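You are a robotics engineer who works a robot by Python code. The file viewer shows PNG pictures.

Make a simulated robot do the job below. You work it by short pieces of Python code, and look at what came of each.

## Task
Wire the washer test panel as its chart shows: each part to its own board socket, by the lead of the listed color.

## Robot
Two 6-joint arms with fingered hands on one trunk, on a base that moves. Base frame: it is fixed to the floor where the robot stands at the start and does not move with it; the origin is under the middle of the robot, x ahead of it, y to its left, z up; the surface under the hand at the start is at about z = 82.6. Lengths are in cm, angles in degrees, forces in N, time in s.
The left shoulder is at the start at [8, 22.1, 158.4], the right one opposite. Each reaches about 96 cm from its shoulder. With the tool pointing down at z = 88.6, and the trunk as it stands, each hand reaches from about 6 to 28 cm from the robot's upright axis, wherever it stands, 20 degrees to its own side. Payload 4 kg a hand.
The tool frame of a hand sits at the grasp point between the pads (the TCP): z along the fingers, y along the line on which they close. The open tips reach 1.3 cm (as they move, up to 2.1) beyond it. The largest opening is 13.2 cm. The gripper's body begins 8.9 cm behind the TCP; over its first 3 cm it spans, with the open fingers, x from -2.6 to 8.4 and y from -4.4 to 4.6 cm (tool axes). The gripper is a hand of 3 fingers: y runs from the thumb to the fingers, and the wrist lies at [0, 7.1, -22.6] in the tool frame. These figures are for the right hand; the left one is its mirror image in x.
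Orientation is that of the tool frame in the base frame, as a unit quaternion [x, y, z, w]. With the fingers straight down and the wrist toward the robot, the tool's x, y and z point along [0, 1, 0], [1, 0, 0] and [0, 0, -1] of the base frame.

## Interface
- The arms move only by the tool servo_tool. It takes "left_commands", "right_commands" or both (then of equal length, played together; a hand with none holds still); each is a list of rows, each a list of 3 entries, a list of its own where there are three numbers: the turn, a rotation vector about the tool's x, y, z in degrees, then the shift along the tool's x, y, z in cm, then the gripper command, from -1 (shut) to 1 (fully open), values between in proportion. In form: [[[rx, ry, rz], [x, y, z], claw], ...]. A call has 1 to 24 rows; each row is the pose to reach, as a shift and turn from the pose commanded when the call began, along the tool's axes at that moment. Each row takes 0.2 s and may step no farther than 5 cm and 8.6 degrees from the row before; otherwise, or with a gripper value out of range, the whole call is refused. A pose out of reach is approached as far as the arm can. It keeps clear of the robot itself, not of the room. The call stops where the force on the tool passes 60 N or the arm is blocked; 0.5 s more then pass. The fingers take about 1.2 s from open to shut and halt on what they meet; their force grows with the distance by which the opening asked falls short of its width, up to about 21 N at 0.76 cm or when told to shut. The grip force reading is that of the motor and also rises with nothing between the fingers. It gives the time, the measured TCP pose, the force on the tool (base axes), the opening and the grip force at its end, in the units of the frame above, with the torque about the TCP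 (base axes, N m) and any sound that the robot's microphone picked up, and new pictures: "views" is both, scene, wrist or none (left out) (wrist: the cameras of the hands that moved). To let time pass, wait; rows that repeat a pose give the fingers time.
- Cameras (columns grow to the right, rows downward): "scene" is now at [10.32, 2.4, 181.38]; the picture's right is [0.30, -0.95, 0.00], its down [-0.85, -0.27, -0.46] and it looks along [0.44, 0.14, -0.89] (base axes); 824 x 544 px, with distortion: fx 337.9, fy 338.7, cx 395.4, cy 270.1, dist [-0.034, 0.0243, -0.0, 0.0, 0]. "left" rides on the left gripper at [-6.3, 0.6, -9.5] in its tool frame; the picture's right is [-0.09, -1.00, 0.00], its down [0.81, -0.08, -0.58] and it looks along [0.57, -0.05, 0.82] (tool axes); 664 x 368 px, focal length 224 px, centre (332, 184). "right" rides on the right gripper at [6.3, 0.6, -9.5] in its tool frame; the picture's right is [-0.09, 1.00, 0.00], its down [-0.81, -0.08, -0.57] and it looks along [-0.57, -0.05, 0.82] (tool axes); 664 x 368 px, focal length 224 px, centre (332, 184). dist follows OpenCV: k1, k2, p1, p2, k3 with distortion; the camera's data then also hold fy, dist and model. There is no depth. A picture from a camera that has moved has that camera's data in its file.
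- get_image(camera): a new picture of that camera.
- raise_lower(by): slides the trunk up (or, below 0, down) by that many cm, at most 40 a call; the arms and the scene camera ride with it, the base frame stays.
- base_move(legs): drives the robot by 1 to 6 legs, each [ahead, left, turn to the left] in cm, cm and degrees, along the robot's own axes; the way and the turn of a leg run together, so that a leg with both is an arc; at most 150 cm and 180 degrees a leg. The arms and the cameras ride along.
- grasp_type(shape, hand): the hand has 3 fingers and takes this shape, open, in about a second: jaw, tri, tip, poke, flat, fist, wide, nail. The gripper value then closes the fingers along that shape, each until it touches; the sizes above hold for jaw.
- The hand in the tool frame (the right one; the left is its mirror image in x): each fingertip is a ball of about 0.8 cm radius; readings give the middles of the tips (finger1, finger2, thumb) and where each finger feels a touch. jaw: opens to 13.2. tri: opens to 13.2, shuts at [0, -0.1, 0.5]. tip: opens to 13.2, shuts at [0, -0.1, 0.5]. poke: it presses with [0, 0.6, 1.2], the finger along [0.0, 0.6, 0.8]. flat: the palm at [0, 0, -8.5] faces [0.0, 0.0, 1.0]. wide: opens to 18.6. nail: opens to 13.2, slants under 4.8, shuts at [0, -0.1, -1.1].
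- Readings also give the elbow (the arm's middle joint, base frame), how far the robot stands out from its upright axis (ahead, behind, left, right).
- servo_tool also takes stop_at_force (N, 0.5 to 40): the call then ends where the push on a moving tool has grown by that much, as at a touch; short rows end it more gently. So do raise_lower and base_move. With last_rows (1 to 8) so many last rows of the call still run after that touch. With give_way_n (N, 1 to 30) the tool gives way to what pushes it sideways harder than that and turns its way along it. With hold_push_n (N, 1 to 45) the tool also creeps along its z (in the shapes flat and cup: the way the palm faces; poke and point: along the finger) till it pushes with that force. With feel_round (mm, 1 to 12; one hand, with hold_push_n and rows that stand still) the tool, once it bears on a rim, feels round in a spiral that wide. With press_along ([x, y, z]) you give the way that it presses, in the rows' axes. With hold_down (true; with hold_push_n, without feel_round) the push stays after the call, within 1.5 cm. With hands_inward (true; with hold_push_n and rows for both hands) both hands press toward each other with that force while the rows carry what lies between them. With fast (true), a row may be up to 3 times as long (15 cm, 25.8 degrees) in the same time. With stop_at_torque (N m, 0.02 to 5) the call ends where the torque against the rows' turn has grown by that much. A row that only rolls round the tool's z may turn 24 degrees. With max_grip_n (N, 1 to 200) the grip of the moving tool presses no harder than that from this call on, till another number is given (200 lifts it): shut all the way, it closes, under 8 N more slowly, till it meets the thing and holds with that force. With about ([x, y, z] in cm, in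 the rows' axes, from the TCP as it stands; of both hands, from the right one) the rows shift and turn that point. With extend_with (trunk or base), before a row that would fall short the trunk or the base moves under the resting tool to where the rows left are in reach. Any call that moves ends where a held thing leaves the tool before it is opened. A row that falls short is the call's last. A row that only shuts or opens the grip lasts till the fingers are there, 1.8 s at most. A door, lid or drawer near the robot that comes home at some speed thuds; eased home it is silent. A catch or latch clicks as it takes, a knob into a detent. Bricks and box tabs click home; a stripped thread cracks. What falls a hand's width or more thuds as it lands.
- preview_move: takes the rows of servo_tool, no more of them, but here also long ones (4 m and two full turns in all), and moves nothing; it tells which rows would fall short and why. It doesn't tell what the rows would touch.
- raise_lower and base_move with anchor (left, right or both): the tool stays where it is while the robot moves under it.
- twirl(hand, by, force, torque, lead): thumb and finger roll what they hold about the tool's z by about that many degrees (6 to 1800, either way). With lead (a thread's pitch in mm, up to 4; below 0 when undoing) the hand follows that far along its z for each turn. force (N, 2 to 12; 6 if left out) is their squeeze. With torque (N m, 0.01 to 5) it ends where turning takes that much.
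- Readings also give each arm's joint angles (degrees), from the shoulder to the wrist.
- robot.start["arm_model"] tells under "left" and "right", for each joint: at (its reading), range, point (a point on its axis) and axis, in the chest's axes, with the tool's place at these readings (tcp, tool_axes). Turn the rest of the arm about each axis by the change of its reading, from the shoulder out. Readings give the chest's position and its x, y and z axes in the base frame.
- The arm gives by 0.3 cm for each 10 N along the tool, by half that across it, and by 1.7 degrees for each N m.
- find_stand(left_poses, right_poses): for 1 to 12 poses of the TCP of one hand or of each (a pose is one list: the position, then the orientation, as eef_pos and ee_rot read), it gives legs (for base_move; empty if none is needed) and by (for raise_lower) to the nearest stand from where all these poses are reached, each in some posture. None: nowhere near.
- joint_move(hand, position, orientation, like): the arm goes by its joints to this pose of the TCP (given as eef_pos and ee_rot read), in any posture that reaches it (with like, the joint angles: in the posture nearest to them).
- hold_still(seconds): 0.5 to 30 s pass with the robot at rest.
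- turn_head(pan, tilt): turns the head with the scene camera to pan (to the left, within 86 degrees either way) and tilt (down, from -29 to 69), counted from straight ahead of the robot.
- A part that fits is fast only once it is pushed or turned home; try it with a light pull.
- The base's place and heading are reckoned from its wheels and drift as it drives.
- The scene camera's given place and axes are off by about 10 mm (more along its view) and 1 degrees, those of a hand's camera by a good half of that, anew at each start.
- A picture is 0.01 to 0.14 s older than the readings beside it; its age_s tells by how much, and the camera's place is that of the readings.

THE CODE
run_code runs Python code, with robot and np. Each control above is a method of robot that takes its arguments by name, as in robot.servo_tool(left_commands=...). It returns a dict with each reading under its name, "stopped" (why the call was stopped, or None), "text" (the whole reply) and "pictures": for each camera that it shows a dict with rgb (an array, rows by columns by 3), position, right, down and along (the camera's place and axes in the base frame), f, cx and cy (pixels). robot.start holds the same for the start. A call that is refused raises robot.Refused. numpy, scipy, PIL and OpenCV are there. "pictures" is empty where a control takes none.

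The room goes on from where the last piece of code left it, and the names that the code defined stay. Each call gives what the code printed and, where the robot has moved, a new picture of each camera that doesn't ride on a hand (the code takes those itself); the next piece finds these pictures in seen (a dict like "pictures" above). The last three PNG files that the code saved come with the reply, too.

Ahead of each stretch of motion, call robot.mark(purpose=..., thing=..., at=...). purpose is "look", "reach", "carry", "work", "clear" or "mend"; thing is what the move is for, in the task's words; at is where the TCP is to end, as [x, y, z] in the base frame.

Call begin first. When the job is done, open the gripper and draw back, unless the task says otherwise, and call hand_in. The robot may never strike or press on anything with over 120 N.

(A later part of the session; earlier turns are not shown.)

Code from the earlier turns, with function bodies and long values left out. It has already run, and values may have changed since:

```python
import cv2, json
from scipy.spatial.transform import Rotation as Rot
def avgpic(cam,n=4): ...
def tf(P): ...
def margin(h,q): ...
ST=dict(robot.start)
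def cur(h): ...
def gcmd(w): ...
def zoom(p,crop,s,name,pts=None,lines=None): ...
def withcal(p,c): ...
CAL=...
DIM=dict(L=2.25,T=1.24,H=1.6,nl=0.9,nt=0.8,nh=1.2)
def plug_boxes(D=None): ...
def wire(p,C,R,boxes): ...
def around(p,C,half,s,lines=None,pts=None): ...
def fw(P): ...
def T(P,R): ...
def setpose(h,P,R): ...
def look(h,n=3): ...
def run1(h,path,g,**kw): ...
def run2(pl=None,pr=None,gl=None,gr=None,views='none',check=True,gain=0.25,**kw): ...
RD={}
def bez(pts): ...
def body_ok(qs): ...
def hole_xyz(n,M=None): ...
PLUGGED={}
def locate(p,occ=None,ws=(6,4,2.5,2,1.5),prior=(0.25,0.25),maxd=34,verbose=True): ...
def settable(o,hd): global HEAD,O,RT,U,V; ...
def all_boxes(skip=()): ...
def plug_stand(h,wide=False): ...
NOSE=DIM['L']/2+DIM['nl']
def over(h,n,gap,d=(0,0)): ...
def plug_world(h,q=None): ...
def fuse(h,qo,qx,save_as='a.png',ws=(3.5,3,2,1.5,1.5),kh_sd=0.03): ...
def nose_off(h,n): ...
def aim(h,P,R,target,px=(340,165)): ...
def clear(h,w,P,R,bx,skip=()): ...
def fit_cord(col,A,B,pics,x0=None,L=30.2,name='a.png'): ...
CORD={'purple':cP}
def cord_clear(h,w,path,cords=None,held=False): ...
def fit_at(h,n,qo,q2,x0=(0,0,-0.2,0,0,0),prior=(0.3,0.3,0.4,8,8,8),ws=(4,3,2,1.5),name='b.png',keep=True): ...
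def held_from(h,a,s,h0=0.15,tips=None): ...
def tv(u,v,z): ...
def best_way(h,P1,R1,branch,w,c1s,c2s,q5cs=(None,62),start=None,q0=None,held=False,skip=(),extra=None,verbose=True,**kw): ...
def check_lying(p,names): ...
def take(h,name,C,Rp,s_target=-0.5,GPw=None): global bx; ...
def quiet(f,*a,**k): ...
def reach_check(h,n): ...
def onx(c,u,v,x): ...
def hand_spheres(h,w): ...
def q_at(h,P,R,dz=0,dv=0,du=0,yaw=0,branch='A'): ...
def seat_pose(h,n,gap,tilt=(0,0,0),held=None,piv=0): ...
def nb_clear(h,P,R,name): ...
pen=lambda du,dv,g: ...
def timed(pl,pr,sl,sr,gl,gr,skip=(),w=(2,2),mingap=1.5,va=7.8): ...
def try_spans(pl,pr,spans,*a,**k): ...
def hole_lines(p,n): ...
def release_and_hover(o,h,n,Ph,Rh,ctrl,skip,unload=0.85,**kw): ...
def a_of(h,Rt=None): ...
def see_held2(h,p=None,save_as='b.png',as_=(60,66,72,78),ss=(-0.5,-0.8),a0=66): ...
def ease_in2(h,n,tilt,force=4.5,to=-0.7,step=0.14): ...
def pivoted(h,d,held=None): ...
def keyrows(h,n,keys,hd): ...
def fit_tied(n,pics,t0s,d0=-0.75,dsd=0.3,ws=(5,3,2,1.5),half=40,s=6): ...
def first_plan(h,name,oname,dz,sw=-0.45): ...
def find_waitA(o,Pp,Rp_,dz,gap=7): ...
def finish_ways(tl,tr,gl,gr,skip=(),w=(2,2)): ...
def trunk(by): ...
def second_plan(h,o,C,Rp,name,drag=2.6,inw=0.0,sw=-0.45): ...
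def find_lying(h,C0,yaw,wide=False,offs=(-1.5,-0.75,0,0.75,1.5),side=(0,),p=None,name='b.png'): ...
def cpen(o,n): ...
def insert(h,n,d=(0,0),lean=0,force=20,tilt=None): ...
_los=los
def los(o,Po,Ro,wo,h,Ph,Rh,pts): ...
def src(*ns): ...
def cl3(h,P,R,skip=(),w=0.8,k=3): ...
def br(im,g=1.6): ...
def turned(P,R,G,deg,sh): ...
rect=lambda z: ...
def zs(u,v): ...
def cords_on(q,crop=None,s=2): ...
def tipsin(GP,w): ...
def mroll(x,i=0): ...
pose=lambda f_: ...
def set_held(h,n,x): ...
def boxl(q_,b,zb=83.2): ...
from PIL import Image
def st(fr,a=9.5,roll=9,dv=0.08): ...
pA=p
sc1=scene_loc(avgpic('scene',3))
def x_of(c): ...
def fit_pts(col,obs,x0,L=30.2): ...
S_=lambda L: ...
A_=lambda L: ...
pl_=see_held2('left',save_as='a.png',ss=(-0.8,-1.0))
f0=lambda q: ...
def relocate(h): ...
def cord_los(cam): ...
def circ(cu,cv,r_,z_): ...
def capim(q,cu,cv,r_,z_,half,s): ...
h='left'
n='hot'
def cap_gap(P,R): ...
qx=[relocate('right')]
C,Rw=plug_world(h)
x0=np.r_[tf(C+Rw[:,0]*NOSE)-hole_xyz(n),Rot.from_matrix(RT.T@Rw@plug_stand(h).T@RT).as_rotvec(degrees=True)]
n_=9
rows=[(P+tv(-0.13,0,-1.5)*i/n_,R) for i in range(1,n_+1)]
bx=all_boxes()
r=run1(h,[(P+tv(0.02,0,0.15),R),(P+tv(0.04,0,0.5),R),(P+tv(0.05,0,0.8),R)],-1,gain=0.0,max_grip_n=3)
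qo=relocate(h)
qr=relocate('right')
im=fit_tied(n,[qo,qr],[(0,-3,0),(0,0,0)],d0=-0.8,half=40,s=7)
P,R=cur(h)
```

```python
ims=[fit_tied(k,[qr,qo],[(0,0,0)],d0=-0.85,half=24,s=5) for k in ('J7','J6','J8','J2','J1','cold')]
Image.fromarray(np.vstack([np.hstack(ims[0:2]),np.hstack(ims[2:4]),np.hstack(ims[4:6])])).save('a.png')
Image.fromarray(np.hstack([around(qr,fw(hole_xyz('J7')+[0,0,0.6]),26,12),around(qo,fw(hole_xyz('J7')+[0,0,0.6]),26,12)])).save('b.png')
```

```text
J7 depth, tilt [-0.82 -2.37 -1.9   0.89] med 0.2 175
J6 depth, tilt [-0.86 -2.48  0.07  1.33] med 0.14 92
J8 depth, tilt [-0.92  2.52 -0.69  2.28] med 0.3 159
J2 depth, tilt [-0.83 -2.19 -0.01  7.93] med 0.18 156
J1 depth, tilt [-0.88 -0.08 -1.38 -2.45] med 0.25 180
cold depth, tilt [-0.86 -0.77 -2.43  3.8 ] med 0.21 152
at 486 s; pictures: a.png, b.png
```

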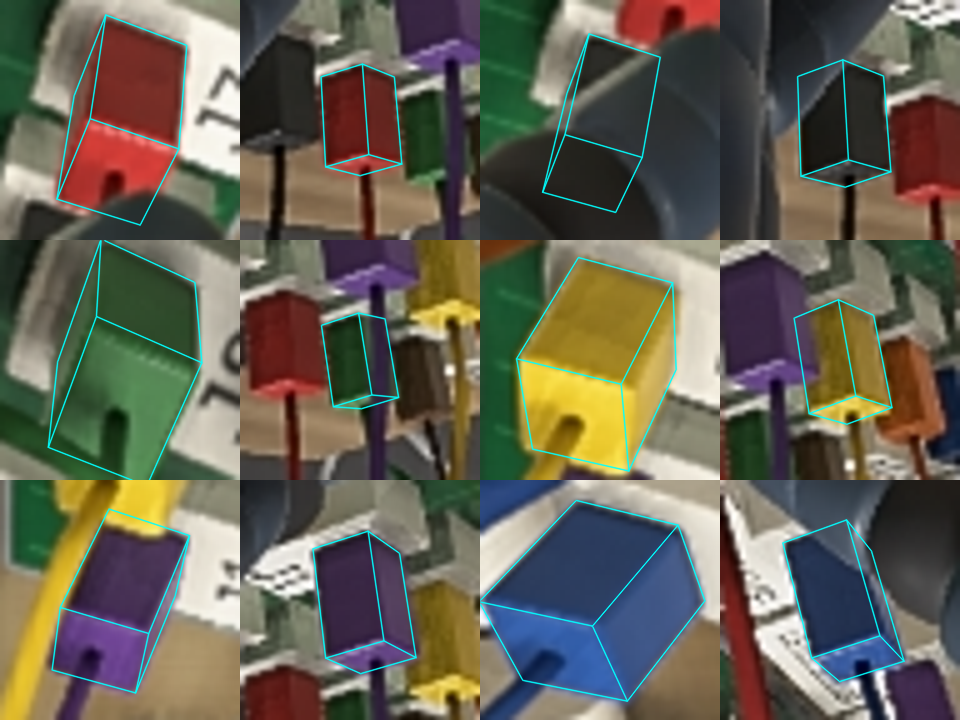

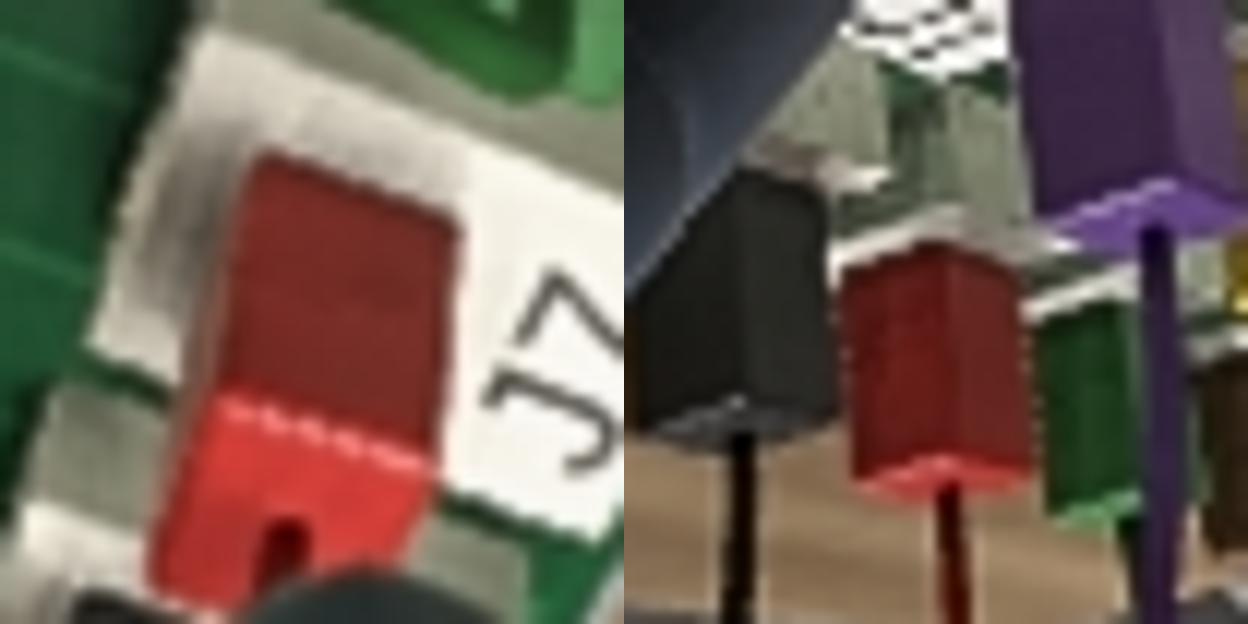

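```python
c,xr=fit_cord('red',np.array([22.1,2,87.9]),np.array([34.4,18,87.9]),[qo,qr,pA][:2],name=None); CORD['red']=c; print([c[i].round(1).tolist() for i in range(0,61,10)])
FIN={}
for h_,names,tgt,us,vs in (('left',['pump','lid','hot','J6','J1','J2','cold'],[26,16,86],(10,14,18),(34,38,42)),('right',['cap','buzzer','shifter','probe','J5','J9','J4','J3','level'],[27,-14,86],(6,10,14),(-24,-30,-36))):
    P0,R0=cur(h_); res=[]
    for u in us:
      for v in vs:
        for z_ in (100,104,108):
          P=fw([u,v,z_])
          for px in (None,(340,120),(340,170)):
            R=aim(h_,P,R0,fw(tgt),px) if px else R0; q=q_at(h_,P,R)
            if q is None or margin(h_,q)<8 or body_ok(np.array([q]))<4 or q[5]>-15: continue
            cl=clear(h_,13.2,*T(P,R),bx)[0][1][0]; cc=cord_clear(h_,13.2,[(P,R)])[0][0]; vis=0
            for k in names:
                m,uv,L=_los(h_,P,R,13.2,'left' if h_=='right' else 'right',fw([0,0,300]),np.eye(3),[fw(hole_xyz(k)+[0,0,z]) for z in (0.1,2.3)]); vis+=(m>0.1 and 15<uv[0]<650 and 15<uv[1]<353)
            ang=np.degrees(Rot.from_matrix(R0.T@R).magnitude())
            res.append((round(-3*vis+0.05*ang+0.08*np.linalg.norm(P-P0)+2*max(0,9-min(cl,cc+0.1)),1),u,v,z_,px,int(vis),round(ang),cl,cc,q.round(0).tolist(),P,R))
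    res.sort(key=lambda x:x[0]); FIN[h_]=res[0][10:]
    for x_ in res[:3]: print(h_,x_[:10])
```

```text
[[22.1, 2.0, 87.9], [22.8, 3.8, 92.5], [24.8, 6.7, 96.0], [28.2, 10.0, 97.6], [31.1, 13.7, 96.1], [33.6, 16.3, 92.6], [34.4, 18.0, 87.9]]
left (np.float64(-19.0), 18, 34, 100, None, 7, 0, 12.88, 9.0, [43.0, 0.0, 0.0, 97.0, 58.0, -93.0, 123.0])
left (np.float64(-18.8), 18, 34, 104, None, 7, 0, 16.85, 9.0, [43.0, 1.0, 0.0, 104.0, 58.0, -96.0, 128.0])
left (np.float64(-18.8), 18, 38, 100, None, 7, 0, 13.75, 9.0, [47.0, 4.0, 0.0, 92.0, 58.0, -96.0, 120.0])
right (np.float64(-21.8), 14, -36, 108, (340, 120), 9, 42, 20.06, 9.0, [56.0, -16.0, 0.0, 117.0, 75.0, -82.0, 122.0])
right (np.float64(-21.7), 10, -24, 104, (340, 170), 9, 62, 15.39, 9.0, [-20.0, -46.0, 0.0, 123.0, -103.0, -27.0, -81.0])
right (np.float64(-21.6), 10, -24, 100, (340, 170), 9, 66, 11.14, 9.0, [-19.0, -44.0, 0.0, 113.0, -122.0, -33.0, -55.0])
at 486 s; pictures: none, as the robot has not moved
```

```python
for x_ in [x_ for x_ in res if x_[6]<30][:4]: print(x_[:10])
Pl0,Rl0=cur('left'); Pl1=fw([18,38,104])
f1=bez([Pl0+tv(-0.05,0.35,1.2),Pl0+tv(-0.3,3,6),Pl0+tv(-4,14,14),Pl1])
pl=[(Pl0,Rl0),(Pl0+tv(0,0.1,0.5),Rl0)]+[(f1(s),Rl0) for s in np.linspace(0,1,40)]
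Pr1,Rr1=FIN['right']
prr=best_way('right',Pr1,Rr1,'A',2.0,[(-3,-2,6),(-6,-3,5),(-2,-4,9),(-8,-4,4)],[(-3,10,0),(0,12,0),(-5,8,-3)],cneed=2.5)
plan=try_spans(pl,prr,[((0,13),(0,13)),((0,15),(0,15))],gcmd(1.9),gcmd(1.9),skip=('hot','plhot'))
wl=[];wr=[]
for i,((P,R),(P_,R_)) in enumerate(zip(plan['pl'],plan['pr'])):
    d=np.linalg.norm(P-Pl0); wl.append(float(np.interp(d,[0.5,1.3,9,20],[1.3,1.9,1.9,13.2]))); d2=np.linalg.norm(P_-cur('right')[0]); wr.append(float(np.interp(d2,[14,30],[1.9,13.2])))
    print(i,tf(P).round(1),round(wl[-1],1),cl3('left',P,R,('hot',),wl[-1],2),cord_clear('left',wl[-1],[(P,R)])[0][:2],'|',tf(P_).round(1),round(wr[-1],1),cl3('right',P_,R_,(),wr[-1],1),cord_clear('right',wr[-1],[(P_,R_)])[0][:2])
plan['gl']=[gcmd(x_) for x_ in wl]; plan['gr']=[gcmd(x_) for x_ in wr]
```

```text
(np.float64(-21.3), 10, -30, 108, None, 8, 0, 19.8, 9.0, [32.0, -10.0, 0.0, 127.0, 44.0, -103.0, 136.0])
(np.float64(-18.8), 10, -24, 104, None, 7, 0, 15.9, 9.0, [21.0, -17.0, 0.0, 125.0, 40.0, -91.0, 139.0])
(np.float64(-18.8), 14, -24, 108, None, 7, 0, 19.06, 9.0, [18.0, -9.0, 0.0, 125.0, 39.0, -95.0, 146.0])
(np.float64(-18.4), 10, -30, 104, None, 7, 0, 15.98, 9.0, [32.0, -12.0, 0.0, 121.0, 43.0, -98.0, 131.0])
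right 126.3 ((-2, -4, 9), (0, 12, 0), None) {'cost': 9.5, 'L': 40.0, 'body': -24.8, 'margin': 6.0, 'scene': 0.0, 'cord': 0.0}
right 127.2 ((-3, -2, 6), (0, 12, 0), None) {'cost': 9.4, 'L': 40.0, 'body': -24.8, 'margin': 5.0, 'scene': 0.0, 'cord': 0.0}
rows 13 arm gap 21.3 margins 15 6 body 13 -19
 clear L ('Phot', (1.54, 36)) R ('plJ8', (5.29, 36)) TCP span max 74.2 end q [  47.    5.    0.   99.   59. -100.  126.] [ 56. -16.   0. 117.  75. -82. 122.]
 fast False max turn 3.8 min|q6| 6.0 6.0 spans [26, 29, 32, 36, 40, 45, 51, 56, 61, 65, 69, 72, 74]
0 [34.7 19.3 89.9] 1.9 [('plhot', 1.22), ('Phot', 1.53)] (1.1, 'red') | [20.1 -2.4 94.3] 1.9 [('plJ8', 5.29)] (3.1, 'green')
1 [34.4 20.4 91.4] 1.9 [('plhot', 2.86), ('Phot2', 3.14)] (1.9, 'red') | [19.6 -3.8 96.1] 1.9 [('plJ9', 7.08)] (4.4, 'brown')
2 [34.  21.9 93.1] 1.9 [('chart5', 4.61), ('chart4', 4.78)] (3.6, 'red') | [18.9 -5.8 98. ] 1.9 [('plJ9', 9.07)] (5.1, 'brown')
3 [33.2 23.7 94.9] 1.9 [('chart6', 6.14), ('chart5', 6.15)] (5.9, 'red') | [ 18.2  -8.4 100. ] 1.9 [('plJ9', 11.4)] (6.1, 'brown')
4 [32.2 25.8 96.6] 4.0 [('Ppump', 7.2), ('chart6', 8.09)] (6.9, 'black') | [ 17.4 -11.5 101.8] 1.9 [('plJ9', 13.89)] (7.1, 'brown')
5 [30.8 28.  98.3] 7.1 [('Ppump', 8.35), ('plpump', 8.98)] (6.5, 'black') | [ 16.7 -14.9 103.4] 4.4 [('plbuzzer', 14.92)] (8.4, 'brown')
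6 [29.1 30.2 99.9] 10.1 [('Ppump', 9.82), ('plpump', 9.9)] (7.8, 'black') | [ 15.9 -18.6 104.8] 7.1 [('plbuzzer', 16.51)] (9.0, '')
7 [ 27.1  32.2 101.2] 13.1 [('plpump', 11.91), ('Ppump', 11.97)] (9.0, '') | [ 15.3 -22.2 105.9] 9.7 [('plcap', 18.1)] (9.0, '')
8 [ 25.   34.  102.2] 13.2 [('plpump', 13.99), ('Ppump', 14.24)] (9.0, '') | [ 14.8 -25.7 106.8] 12.2 [('plcap', 18.83)] (9.0, '')
9 [ 23.   35.4 103. ] 13.2 [('plpump', 15.93), ('Ppump', 16.34)] (9.0, '') | [ 14.4 -28.9 107.4] 13.2 [('plcap', 19.45)] (9.0, '')
10 [ 21.   36.6 103.5] 13.2 [('Ppump', 16.94), ('plpump', 17.21)] (9.0, '') | [ 14.2 -31.8 107.8] 13.2 [('plcap', 20.01)] (9.0, '')
11 [ 19.3  37.4 103.8] 13.2 [('Ppump', 17.37), ('plpump', 17.37)] (9.0, '') | [ 14.  -34.2 108. ] 13.2 [('table', 20.18)] (9.0, '')
12 [ 18.  38. 104.] 13.2 [('plpump', 17.55), ('Ppump', 17.66)] (9.0, '') | [ 14. -36. 108.] 13.2 [('table', 20.06)] (9.0, '')
at 486 s; pictures: scene
```

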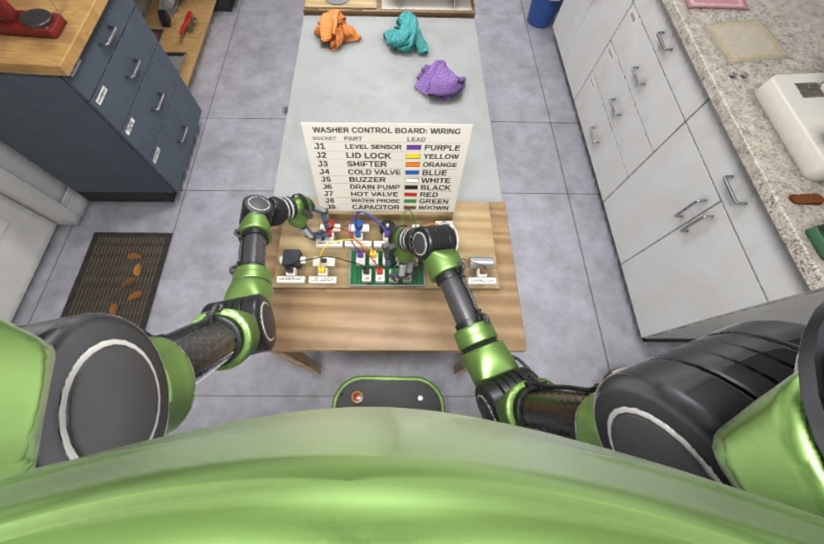

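```python
Pr1,Rr1=fw([12,-32,108]),cur('right')[1]
prr=best_way('right',Pr1,Rr1,'A',2.0,[(-3,-2,6),(-2,-3,8),(-1,-4,9),(-5,-4,6)],[(0,10,0),(2,12,0),(-2,8,-2)],cneed=2.5)
plan=try_spans(pl[1:],prr,[((0,14),(0,14))],gcmd(1.9),gcmd(1.9),skip=('hot','plhot'))
plan['pl']=[pl[1]]+plan['pl']; plan['pr']=plan['pr']+[plan['pr'][-1]]
wl=[];wr=[]
for i,((P,R),(P_,R_)) in enumerate(zip(plan['pl'],plan['pr'])):
    d=np.linalg.norm(P-Pl0); wl.append(float(np.interp(d,[0.5,1.3,9,22],[1.4,1.9,1.9,13.2]))); d2=np.linalg.norm(P_-cur('right')[0]); wr.append(float(np.interp(d2,[14,30],[1.9,13.2])))
    print(i,tf(P).round(1),round(wl[-1],1),cl3('left',P,R,('hot','plhot'),wl[-1],1),cord_clear('left',wl[-1],[(P,R)])[0][:2],'|',tf(P_).round(1),round(wr[-1],1),cord_clear('right',wr[-1],[(P_,R_)])[0][:2])
plan['gl']=[gcmd(x_) for x_ in wl]; plan['gr']=[gcmd(x_) for x_ in wr]
```

```text
right 11.5 ((-5, -4, 6), (0, 10, 0), None) {'cost': 8.6, 'L': 36.0, 'body': 26.9, 'margin': 6.0, 'scene': 0.0, 'cord': 0.0}
right 11.5 ((-5, -4, 6), (-2, 8, -2), None) {'cost': 8.6, 'L': 36.0, 'body': 26.9, 'margin': 6.0, 'scene': 0.0, 'cord': 0.0}
rows 14 arm gap 21.0 margins 15 6 body 13 27
 clear L ('Phot', (1.85, 36)) R ('plJ8', (4.69, 36)) TCP span max 70.4 end q [  47.    5.    0.   99.   59. -100.  126.] [  33.   -6.    0.  123.   44. -104.  136.]
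 fast False max turn 0.0 min|q6| 6.0 6.0 spans [27, 29, 32, 35, 39, 43, 47, 51, 55, 59, 63, 66, 68, 70]
0 [34.7 18.9 89. ] 1.4 [('Phot', 0.63)] (0.8, 'red') | [19.7 -2.3 93.7] 1.9 (3.0, 'green')
1 [34.6 19.5 90.2] 1.9 [('Phot', 1.84)] (1.2, 'red') | [18.7 -3.5 95. ] 1.9 (4.2, 'green')
2 [34.4 20.5 91.5] 1.9 [('Phot2', 3.27)] (2.0, 'red') | [17.8 -5.1 96.4] 1.9 (5.4, 'brown')
3 [34.  21.8 93. ] 1.9 [('chart5', 4.57)] (3.5, 'red') | [16.8 -7.1 98. ] 1.9 (5.8, 'brown')
4 [33.4 23.5 94.6] 1.9 [('chart5', 5.86)] (5.5, 'red') | [15.9 -9.5 99.7] 1.9 (6.6, 'brown')
5 [32.4 25.3 96.2] 3.1 [('Ppump', 7.08)] (7.1, 'black') | [ 15.  -12.1 101.3] 2.4 (7.5, 'brown')
6 [31.3 27.3 97.8] 5.4 [('Ppump', 8.0)] (6.6, 'black') | [ 14.3 -14.9 102.8] 4.7 (8.2, 'brown')
7 [29.8 29.3 99.2] 7.8 [('Ppump', 9.24)] (7.1, 'black') | [ 13.6 -17.9 104.2] 7.0 (9.0, '')
8 [ 28.1  31.2 100.5] 10.1 [('Ppump', 10.77)] (8.9, 'black') | [ 13.  -20.8 105.5] 9.2 (9.0, '')
9 [ 26.3  33.  101.6] 12.4 [('plpump', 12.72)] (9.0, '') | [ 12.6 -23.6 106.5] 11.2 (9.0, '')
10 [ 24.3  34.5 102.5] 13.2 [('plpump', 14.65)] (9.0, '') | [ 12.3 -26.2 107.2] 13.0 (9.0, '')
11 [ 22.5  35.8 103.1] 13.2 [('plpump', 16.38)] (9.0, '') | [ 12.1 -28.5 107.7] 13.2 (9.0, '')
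12 [ 20.7  36.7 103.6] 13.2 [('Ppump', 17.02)] (9.0, '') | [ 12.  -30.5 107.9] 13.2 (9.0, '')
13 [ 19.2  37.5 103.8] 13.2 [('plpump', 17.38)] (9.0, '') | [ 12. -32. 108.] 13.2 (9.0, '')
14 [ 18.  38. 104.] 13.2 [('plpump', 17.55)] (9.0, '') | [ 12. -32. 108.] 13.2 (9.0, '')
at 486 s; pictures: scene
```

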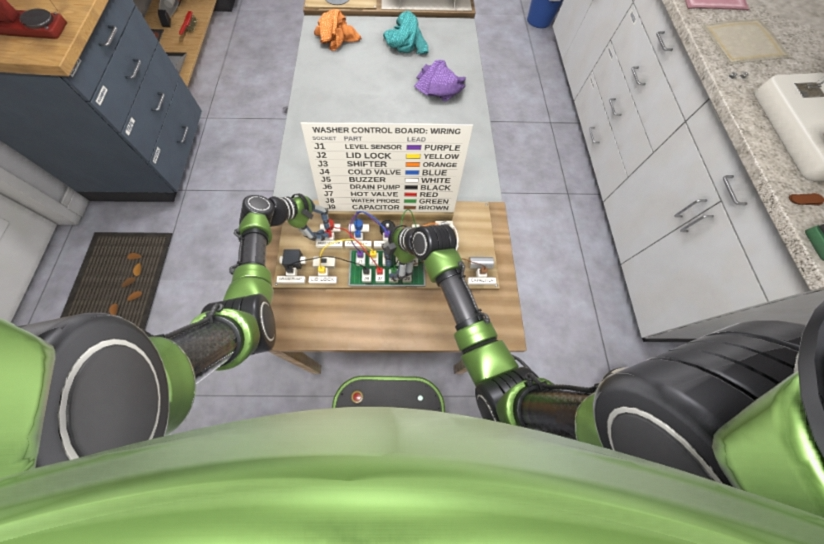

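```python
robot.mark(purpose='clear',thing='wired washer test panel',at=[float(x) for x in Pl1])
r=run2(**plan,max_grip_n=200)
print(r['stopped'],r.get('heard'),r['left_gripper_width'],r['right_gripper_width'],r['left_contact_force'],r['right_contact_force'],r.get('left_touch'),r.get('right_touch'))
ql=look('left'); qr=look('right'); sc3=avgpic('scene',4)
Image.fromarray(np.vstack([zoom(ql,(0,0,664,368),1.6,None),zoom(qr,(0,0,664,368),1.6,None)])).save('a.png')
Image.fromarray(zoom(sc3,(255,110,535,300),5,None)).save('b.png')
```

```text
None None 13.15 13.11 [0.3, 0.1, -0.4] [0.4, 0.0, -0.5] None None
at 490 s; pictures: scene, a.png, b.png
```

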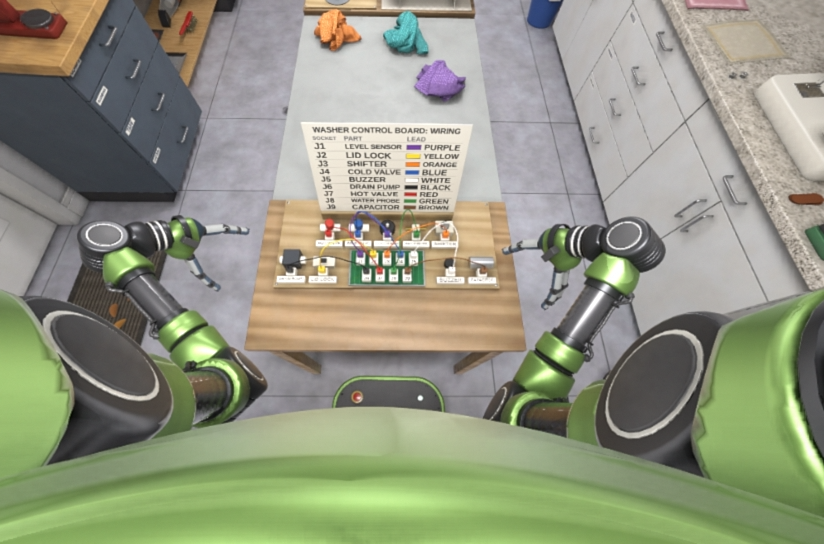

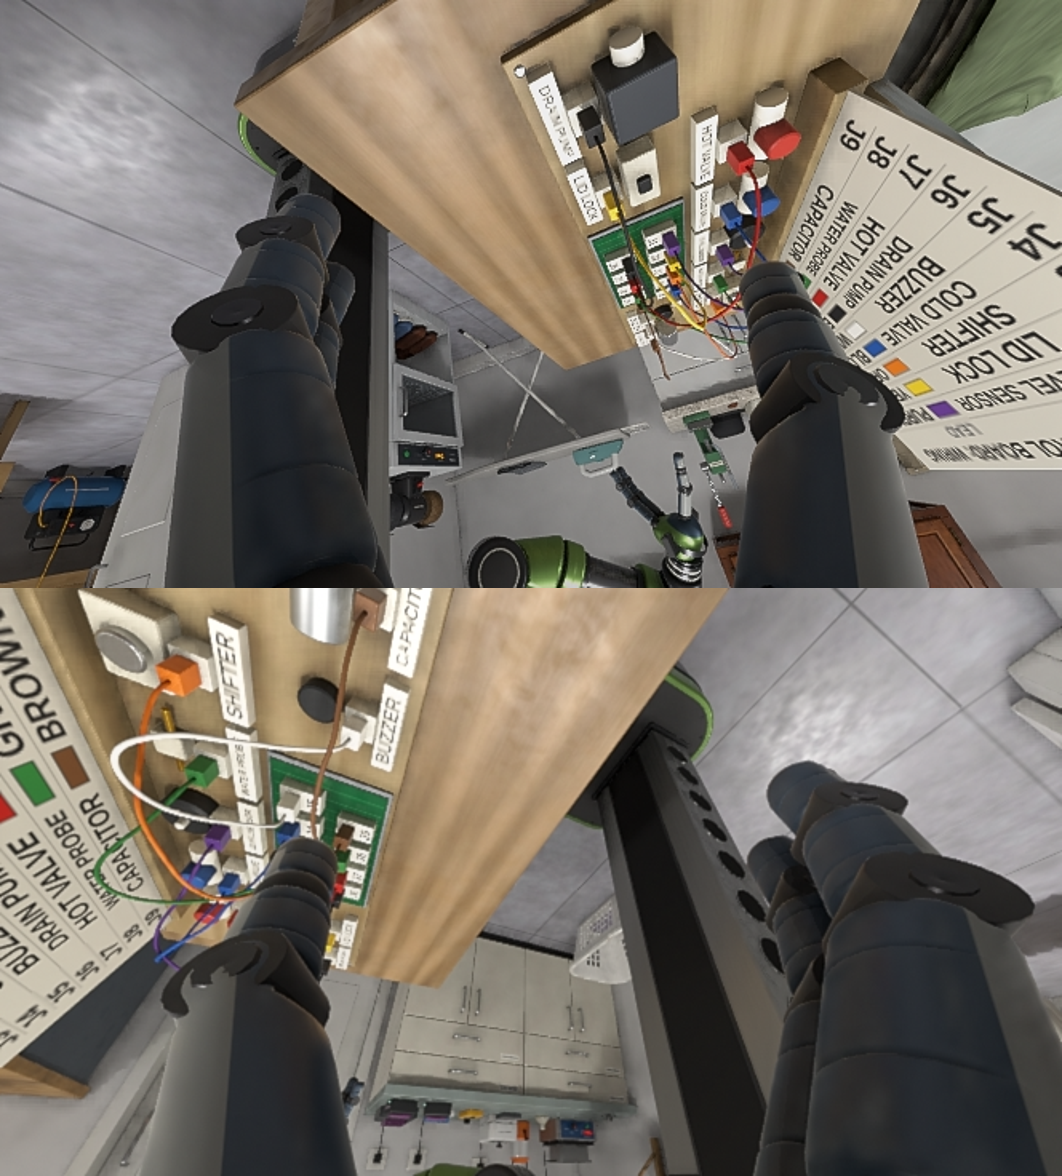

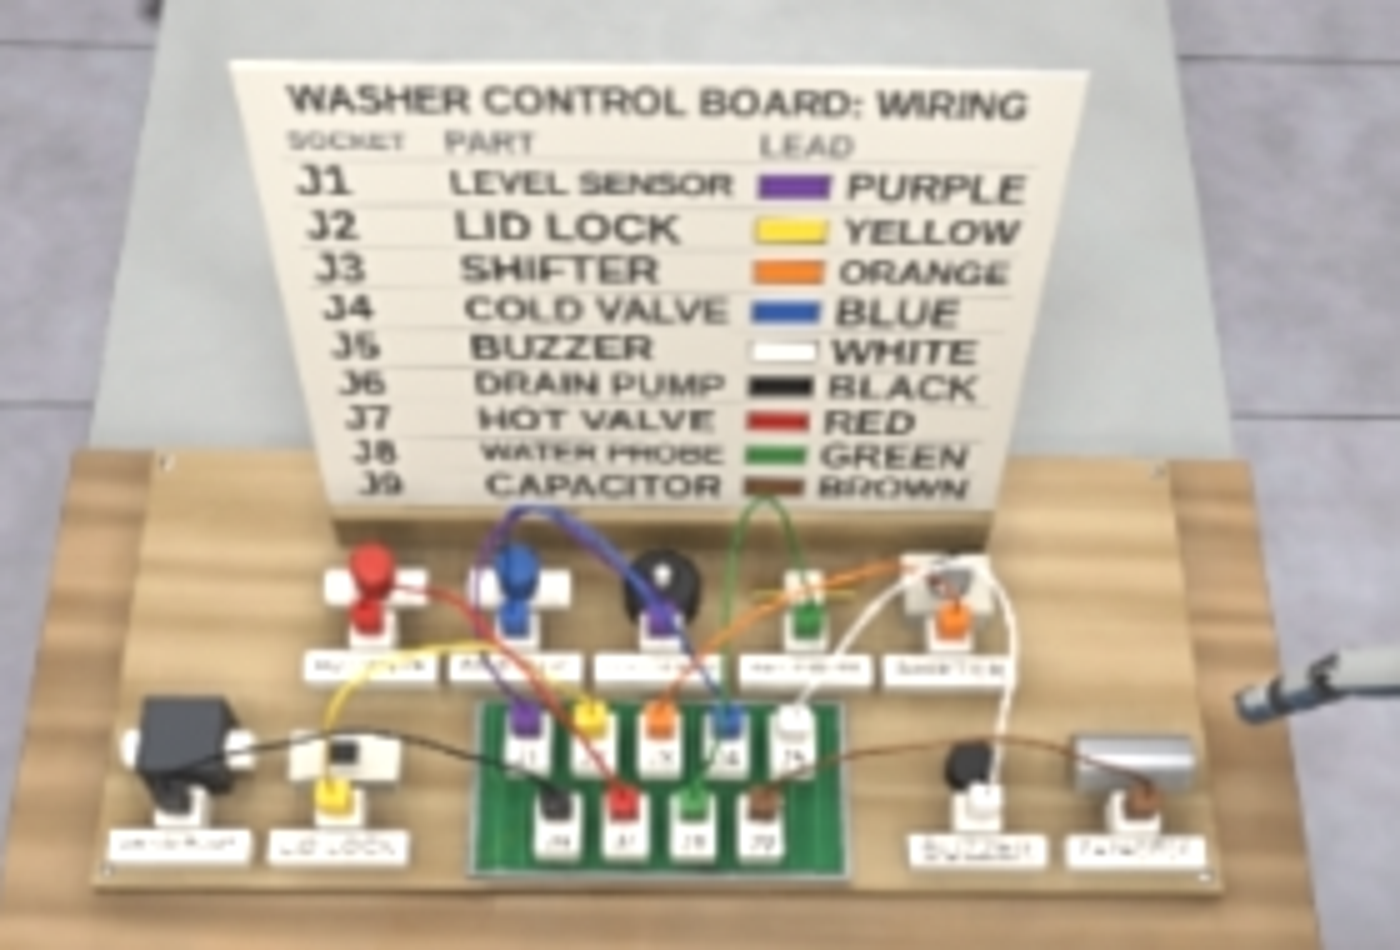

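```python
qr_near=qr if False else None
ql2=locate(look('left',5),ws=(3,2.5,2,1.5),prior=(0.2,0.25),maxd=55); qr2=locate(look('right',5),ws=(3,2.5,2,1.5),prior=(0.2,0.25),maxd=55)
ims=[]
for k,pics in (('pump',[ql2]),('lid',[ql2]),('hot',[ql2]),('cold',[ql2]),('level',[ql2]),('J1',[ql2]),('cap',[qr2]),('buzzer',[qr2]),('shifter',[qr2]),('probe',[qr2]),('J5',[qr2]),('J9',[qr2]),('J4',[qr2]),('J8',[qr2]),('J7',[qr2]),('J6',[ql2]),('J2',[ql2]),('J3',[ql2])):
    try: im=fit_tied(k,pics,[(0,0,0)],d0=-0.7,half=16,s=7,ws=(2.5,2,1.5,1.5))
    except Exception as e: print(k,'no fit',e); im=np.zeros((224,224,3),np.uint8)
    ims.append(cv2.resize(np.asarray(im).astype(np.uint8),(224,224)))
Image.fromarray(np.vstack([np.hstack(ims[i:i+6]) for i in (0,6,12)])).save('a.png')
```

```text
located: shift [-0.05  0.06  0.08] turn [-0.05  0.13  0.01] n 219 med px 0.19 sd [0.08 0.09 0.07]
located: shift [ 0.09 -0.11  0.04] turn [-0.04 -0.15  0.03] n 233 med px 0.20 sd [0.07 0.09 0.08]
pump depth, tilt [-0.89 -0.03  0.1  -3.28] med 0.27 92
lid depth, tilt [-0.82 -1.8  -2.55 -0.69] med 0.16 99
hot depth, tilt [-0.77 -0.51 -0.22 -1.03] med 0.13 97
cold depth, tilt [-0.81 -1.83 -1.96 -1.26] med 0.24 92
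level depth, tilt [-0.78 -2.23 -2.21 -1.72] med 0.14 95
J1 depth, tilt [-0.78 -2.96  0.16  0.15] med 0.21 93
cap depth, tilt [-1.06 -1.69 -0.79 -1.94] med 0.27 62
buzzer depth, tilt [-0.18  9.53 -2.    0.23] med 0.1 82
shifter depth, tilt [-0.92 -0.02  0.28  0.71] med 0.17 96
probe depth, tilt [-0.88  1.14 -0.54  1.44] med 0.08 97
J5 depth, tilt [-0.69  2.65 -3.89  3.61] med 0.38 95
J9 depth, tilt [-0.68  6.    0.55 -1.73] med 0.15 82
J4 depth, tilt [-0.94 -1.4   6.22 -5.59] med 0.25 74
J8 depth, tilt [-0.86  0.4   0.63 -3.97] med 0.15 26
J7 depth, tilt [  0.58  27.45 -10.     4.53] med 0.09 51
J6 depth, tilt [-0.74 -5.28 -3.85 -1.48] med 0.1 93
J2 depth, tilt [-0.74 -5.45 -2.57  8.88] med 0.13 94
J3 depth, tilt [-0.71 -5.74 -1.82 -2.45] med 0.11 88
at 490 s; pictures: a.png
```

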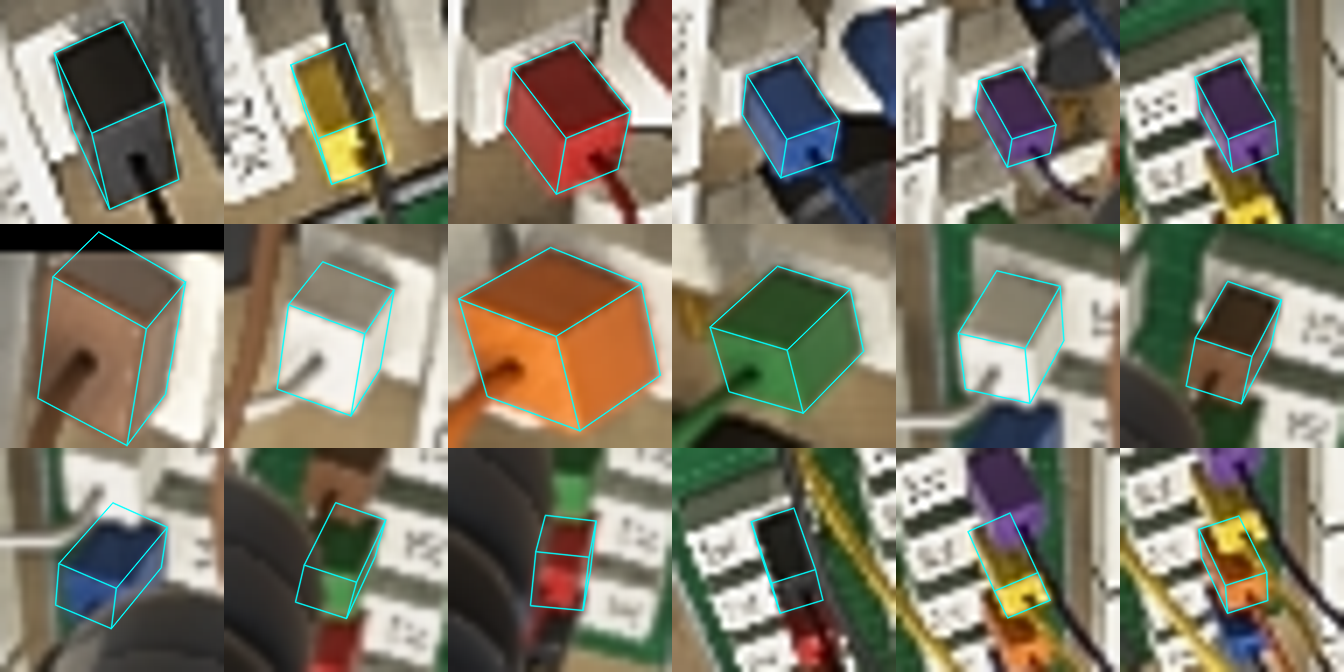

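```python
pA2=locate(pA,ws=(3,2.5,2,1.5),prior=(0.2,0.25),maxd=45); pB2=locate(pl_,ws=(3,2.5,2,1.5),prior=(0.2,0.25),maxd=45)
rowsim=[]
for k,pics in (('buzzer',[qr2,pB2,ql2]),('J5',[qr2,pB2,pA2]),('J9',[qr2,pB2,pA2]),('J4',[qr2,pA2,qo]),('J3',[ql2,pA2,qo])):
    im=fit_tied(k,pics,[(0,0,0),(8,0,0)],d0=-0.6,half=22,s=6,ws=(3,2.5,2,1.5,1.5)); rowsim.append(im)
Image.fromarray(np.vstack(rowsim)).save('a.png')
X=fw(hole_xyz('buzzer')+[0,0,0.8])
Image.fromarray(np.hstack([around(qr2,X,20,11),around(pB2,X,20,11),around(ql2,X,20,11)])).save('b.png')
```

```text
located: shift [ 0.    0.06 -0.13] turn [-0.11 -0.01  0.14] n 264 med px 0.13 sd [0.04 0.04 0.04]
located: shift [ 0.05 -0.05  0.01] turn [-0.05  0.15 -0.03] n 211 med px 0.13 sd [0.05 0.07 0.05]
buzzer depth, tilt [-0.77  1.64  0.36 -0.42] med 0.34 182
J5 depth, tilt [-0.9   0.95 -1.48 -1.05] med 0.32 236
J9 depth, tilt [-0.81  2.78  1.16 -2.98] med 0.25 265
J4 depth, tilt [-0.85 -0.47 -0.99 -0.02] med 0.22 236
J3 depth, tilt [-0.87 -0.13 -0.18 -0.45] med 0.26 275
at 490 s; pictures: a.png, b.png
```

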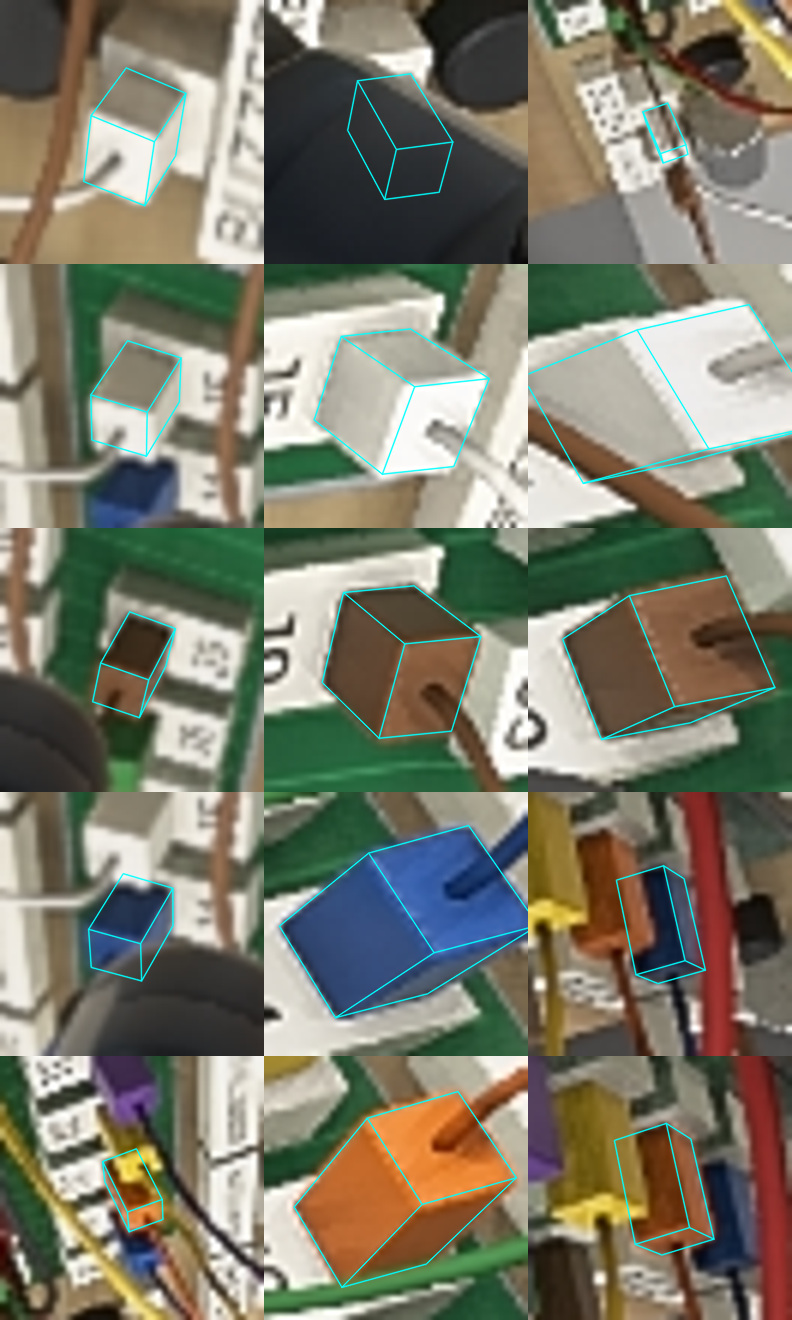

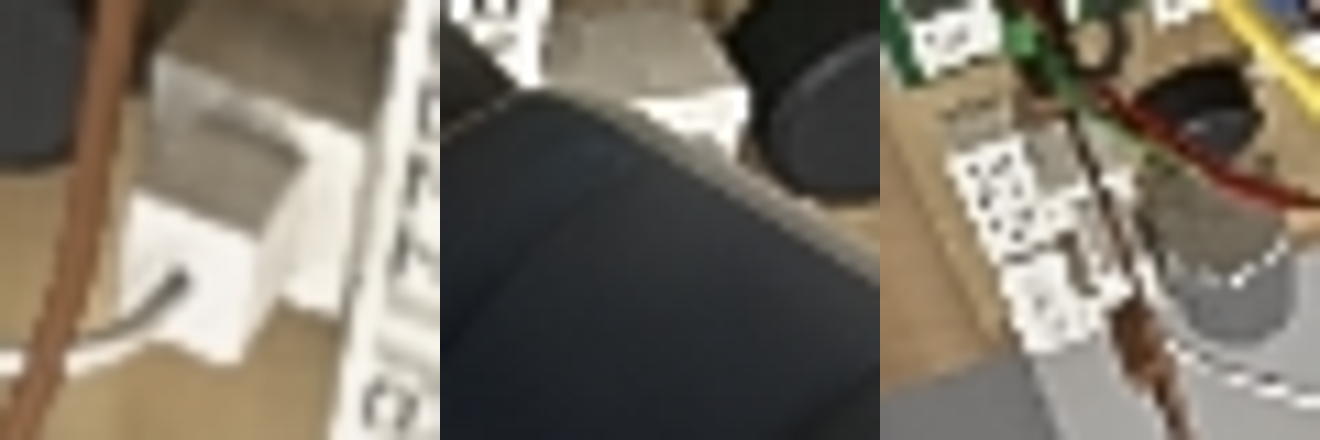

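```python
sc4=avgpic('scene',8); s4=withcal(sc4,CAL['scene'])
s4=locate(s4,occ=[],ws=(2.5,2,1.5,1.5),prior=(0.4,0.4),maxd=150)
s1=locate(sc1,occ=[],ws=(2.5,2,1.5,1.5),prior=(0.4,0.4),maxd=150)
qr3=locate(look('right',10),ws=(3,2.5,2,1.5),prior=(0.2,0.25),maxd=55)
for k in ('buzzer','cap','shifter'):
    for t0,d0 in (((0,0,0),-0.85),((9,0,0),-0.2)):
        fit_tied(k,[qr3,s4,s1],[t0],d0=d0,dsd=0.6,half=14,s=10,ws=(2,1.5,1.5,1.2))
def hyp(k,d,t):
    Rw=RT@Rot.from_rotvec(t,degrees=True).as_matrix()@RT.T@plug_stand('left'); return fw(hole_xyz(k)+[0,0,d])-Rw[:,0]*NOSE,Rw
bb=plug_boxes(dict(DIM,T=DIM['T']*0.97))[:1]; X=fw(hole_xyz('buzzer')+[0,0,1.2]); out=[]
for hy in (None,(-0.85,(1,0,0)),(-0.18,(9.5,-2,0))):
    out.append(np.hstack([around(q,X,hf_,s_,wire(q,*hyp('buzzer',*hy),bb) if hy else None) for q,hf_,s_ in ((qr3,18,10),(s4,10,18),(s1,10,18))]))
Image.fromarray(np.vstack(out)).save('a.png')
```

```text
located: shift [ 0.3  -0.08  0.01] turn [0.01 0.01 0.08] n 424 med px 0.30 sd [0.29 0.32 0.1 ]
located: shift [ 0.23 -0.    0.06] turn [-0.08 -0.01  0.08] n 429 med px 0.31 sd [0.27 0.31 0.09]
located: shift [ 0.09 -0.11  0.04] turn [-0.04 -0.15  0.03] n 231 med px 0.20 sd [0.07 0.09 0.08]
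buzzer depth, tilt [-0.67  2.05  0.48  0.33] med 0.19 232
buzzer depth, tilt [-0.66  1.83  0.45  0.39] med 0.19 223
cap depth, tilt [-1.06 -3.81  2.94 -8.96] med 0.23 220
cap depth, tilt [-0.68  0.91  1.25 10.14] med 0.17 174
shifter depth, tilt [-0.95 -1.24  2.09 -0.76] med 0.19 269
shifter depth, tilt [-0.6  -1.44  1.32  0.49] med 0.19 231
at 490 s; pictures: a.png
```

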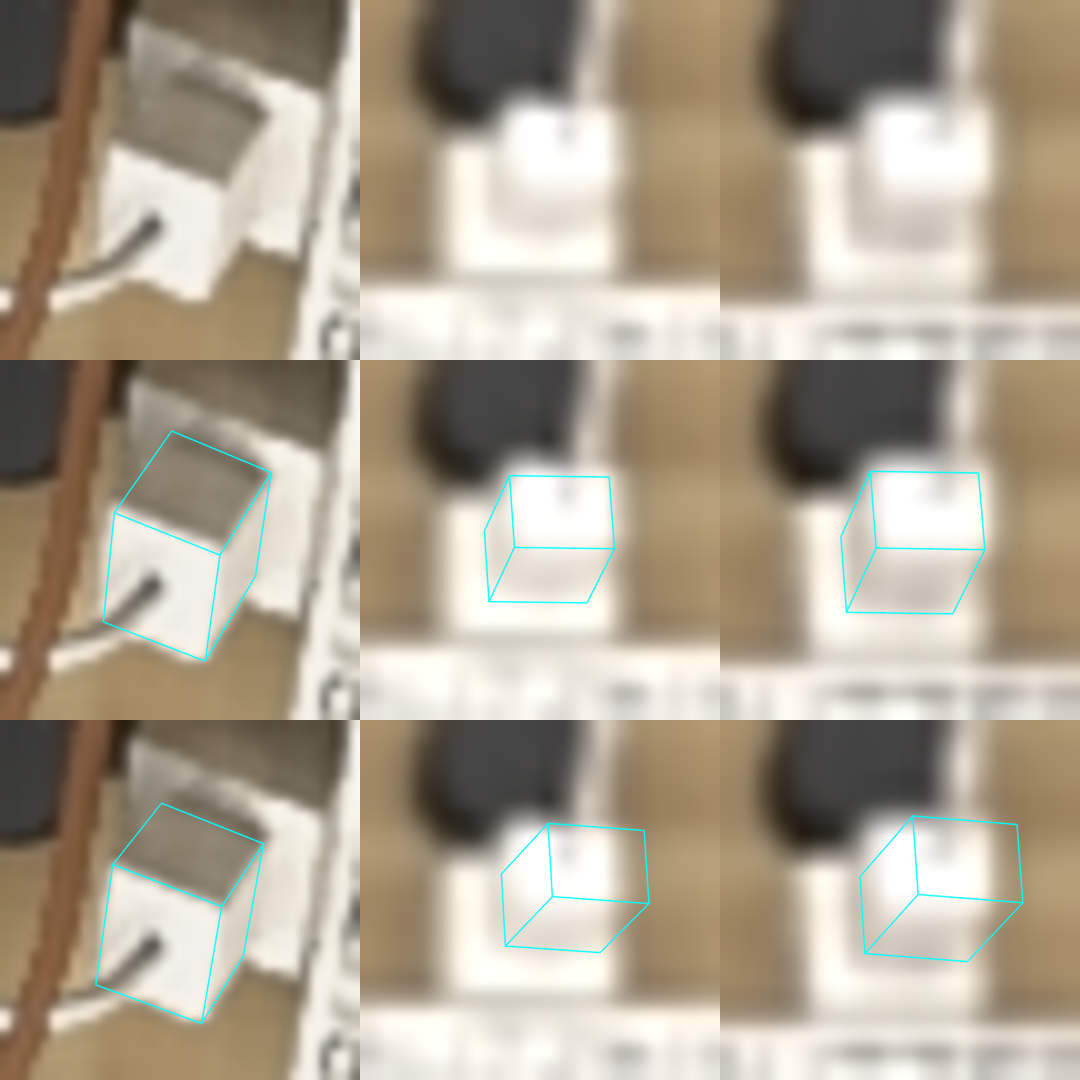

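Request:
hand_in()

```text
Handed in.
```

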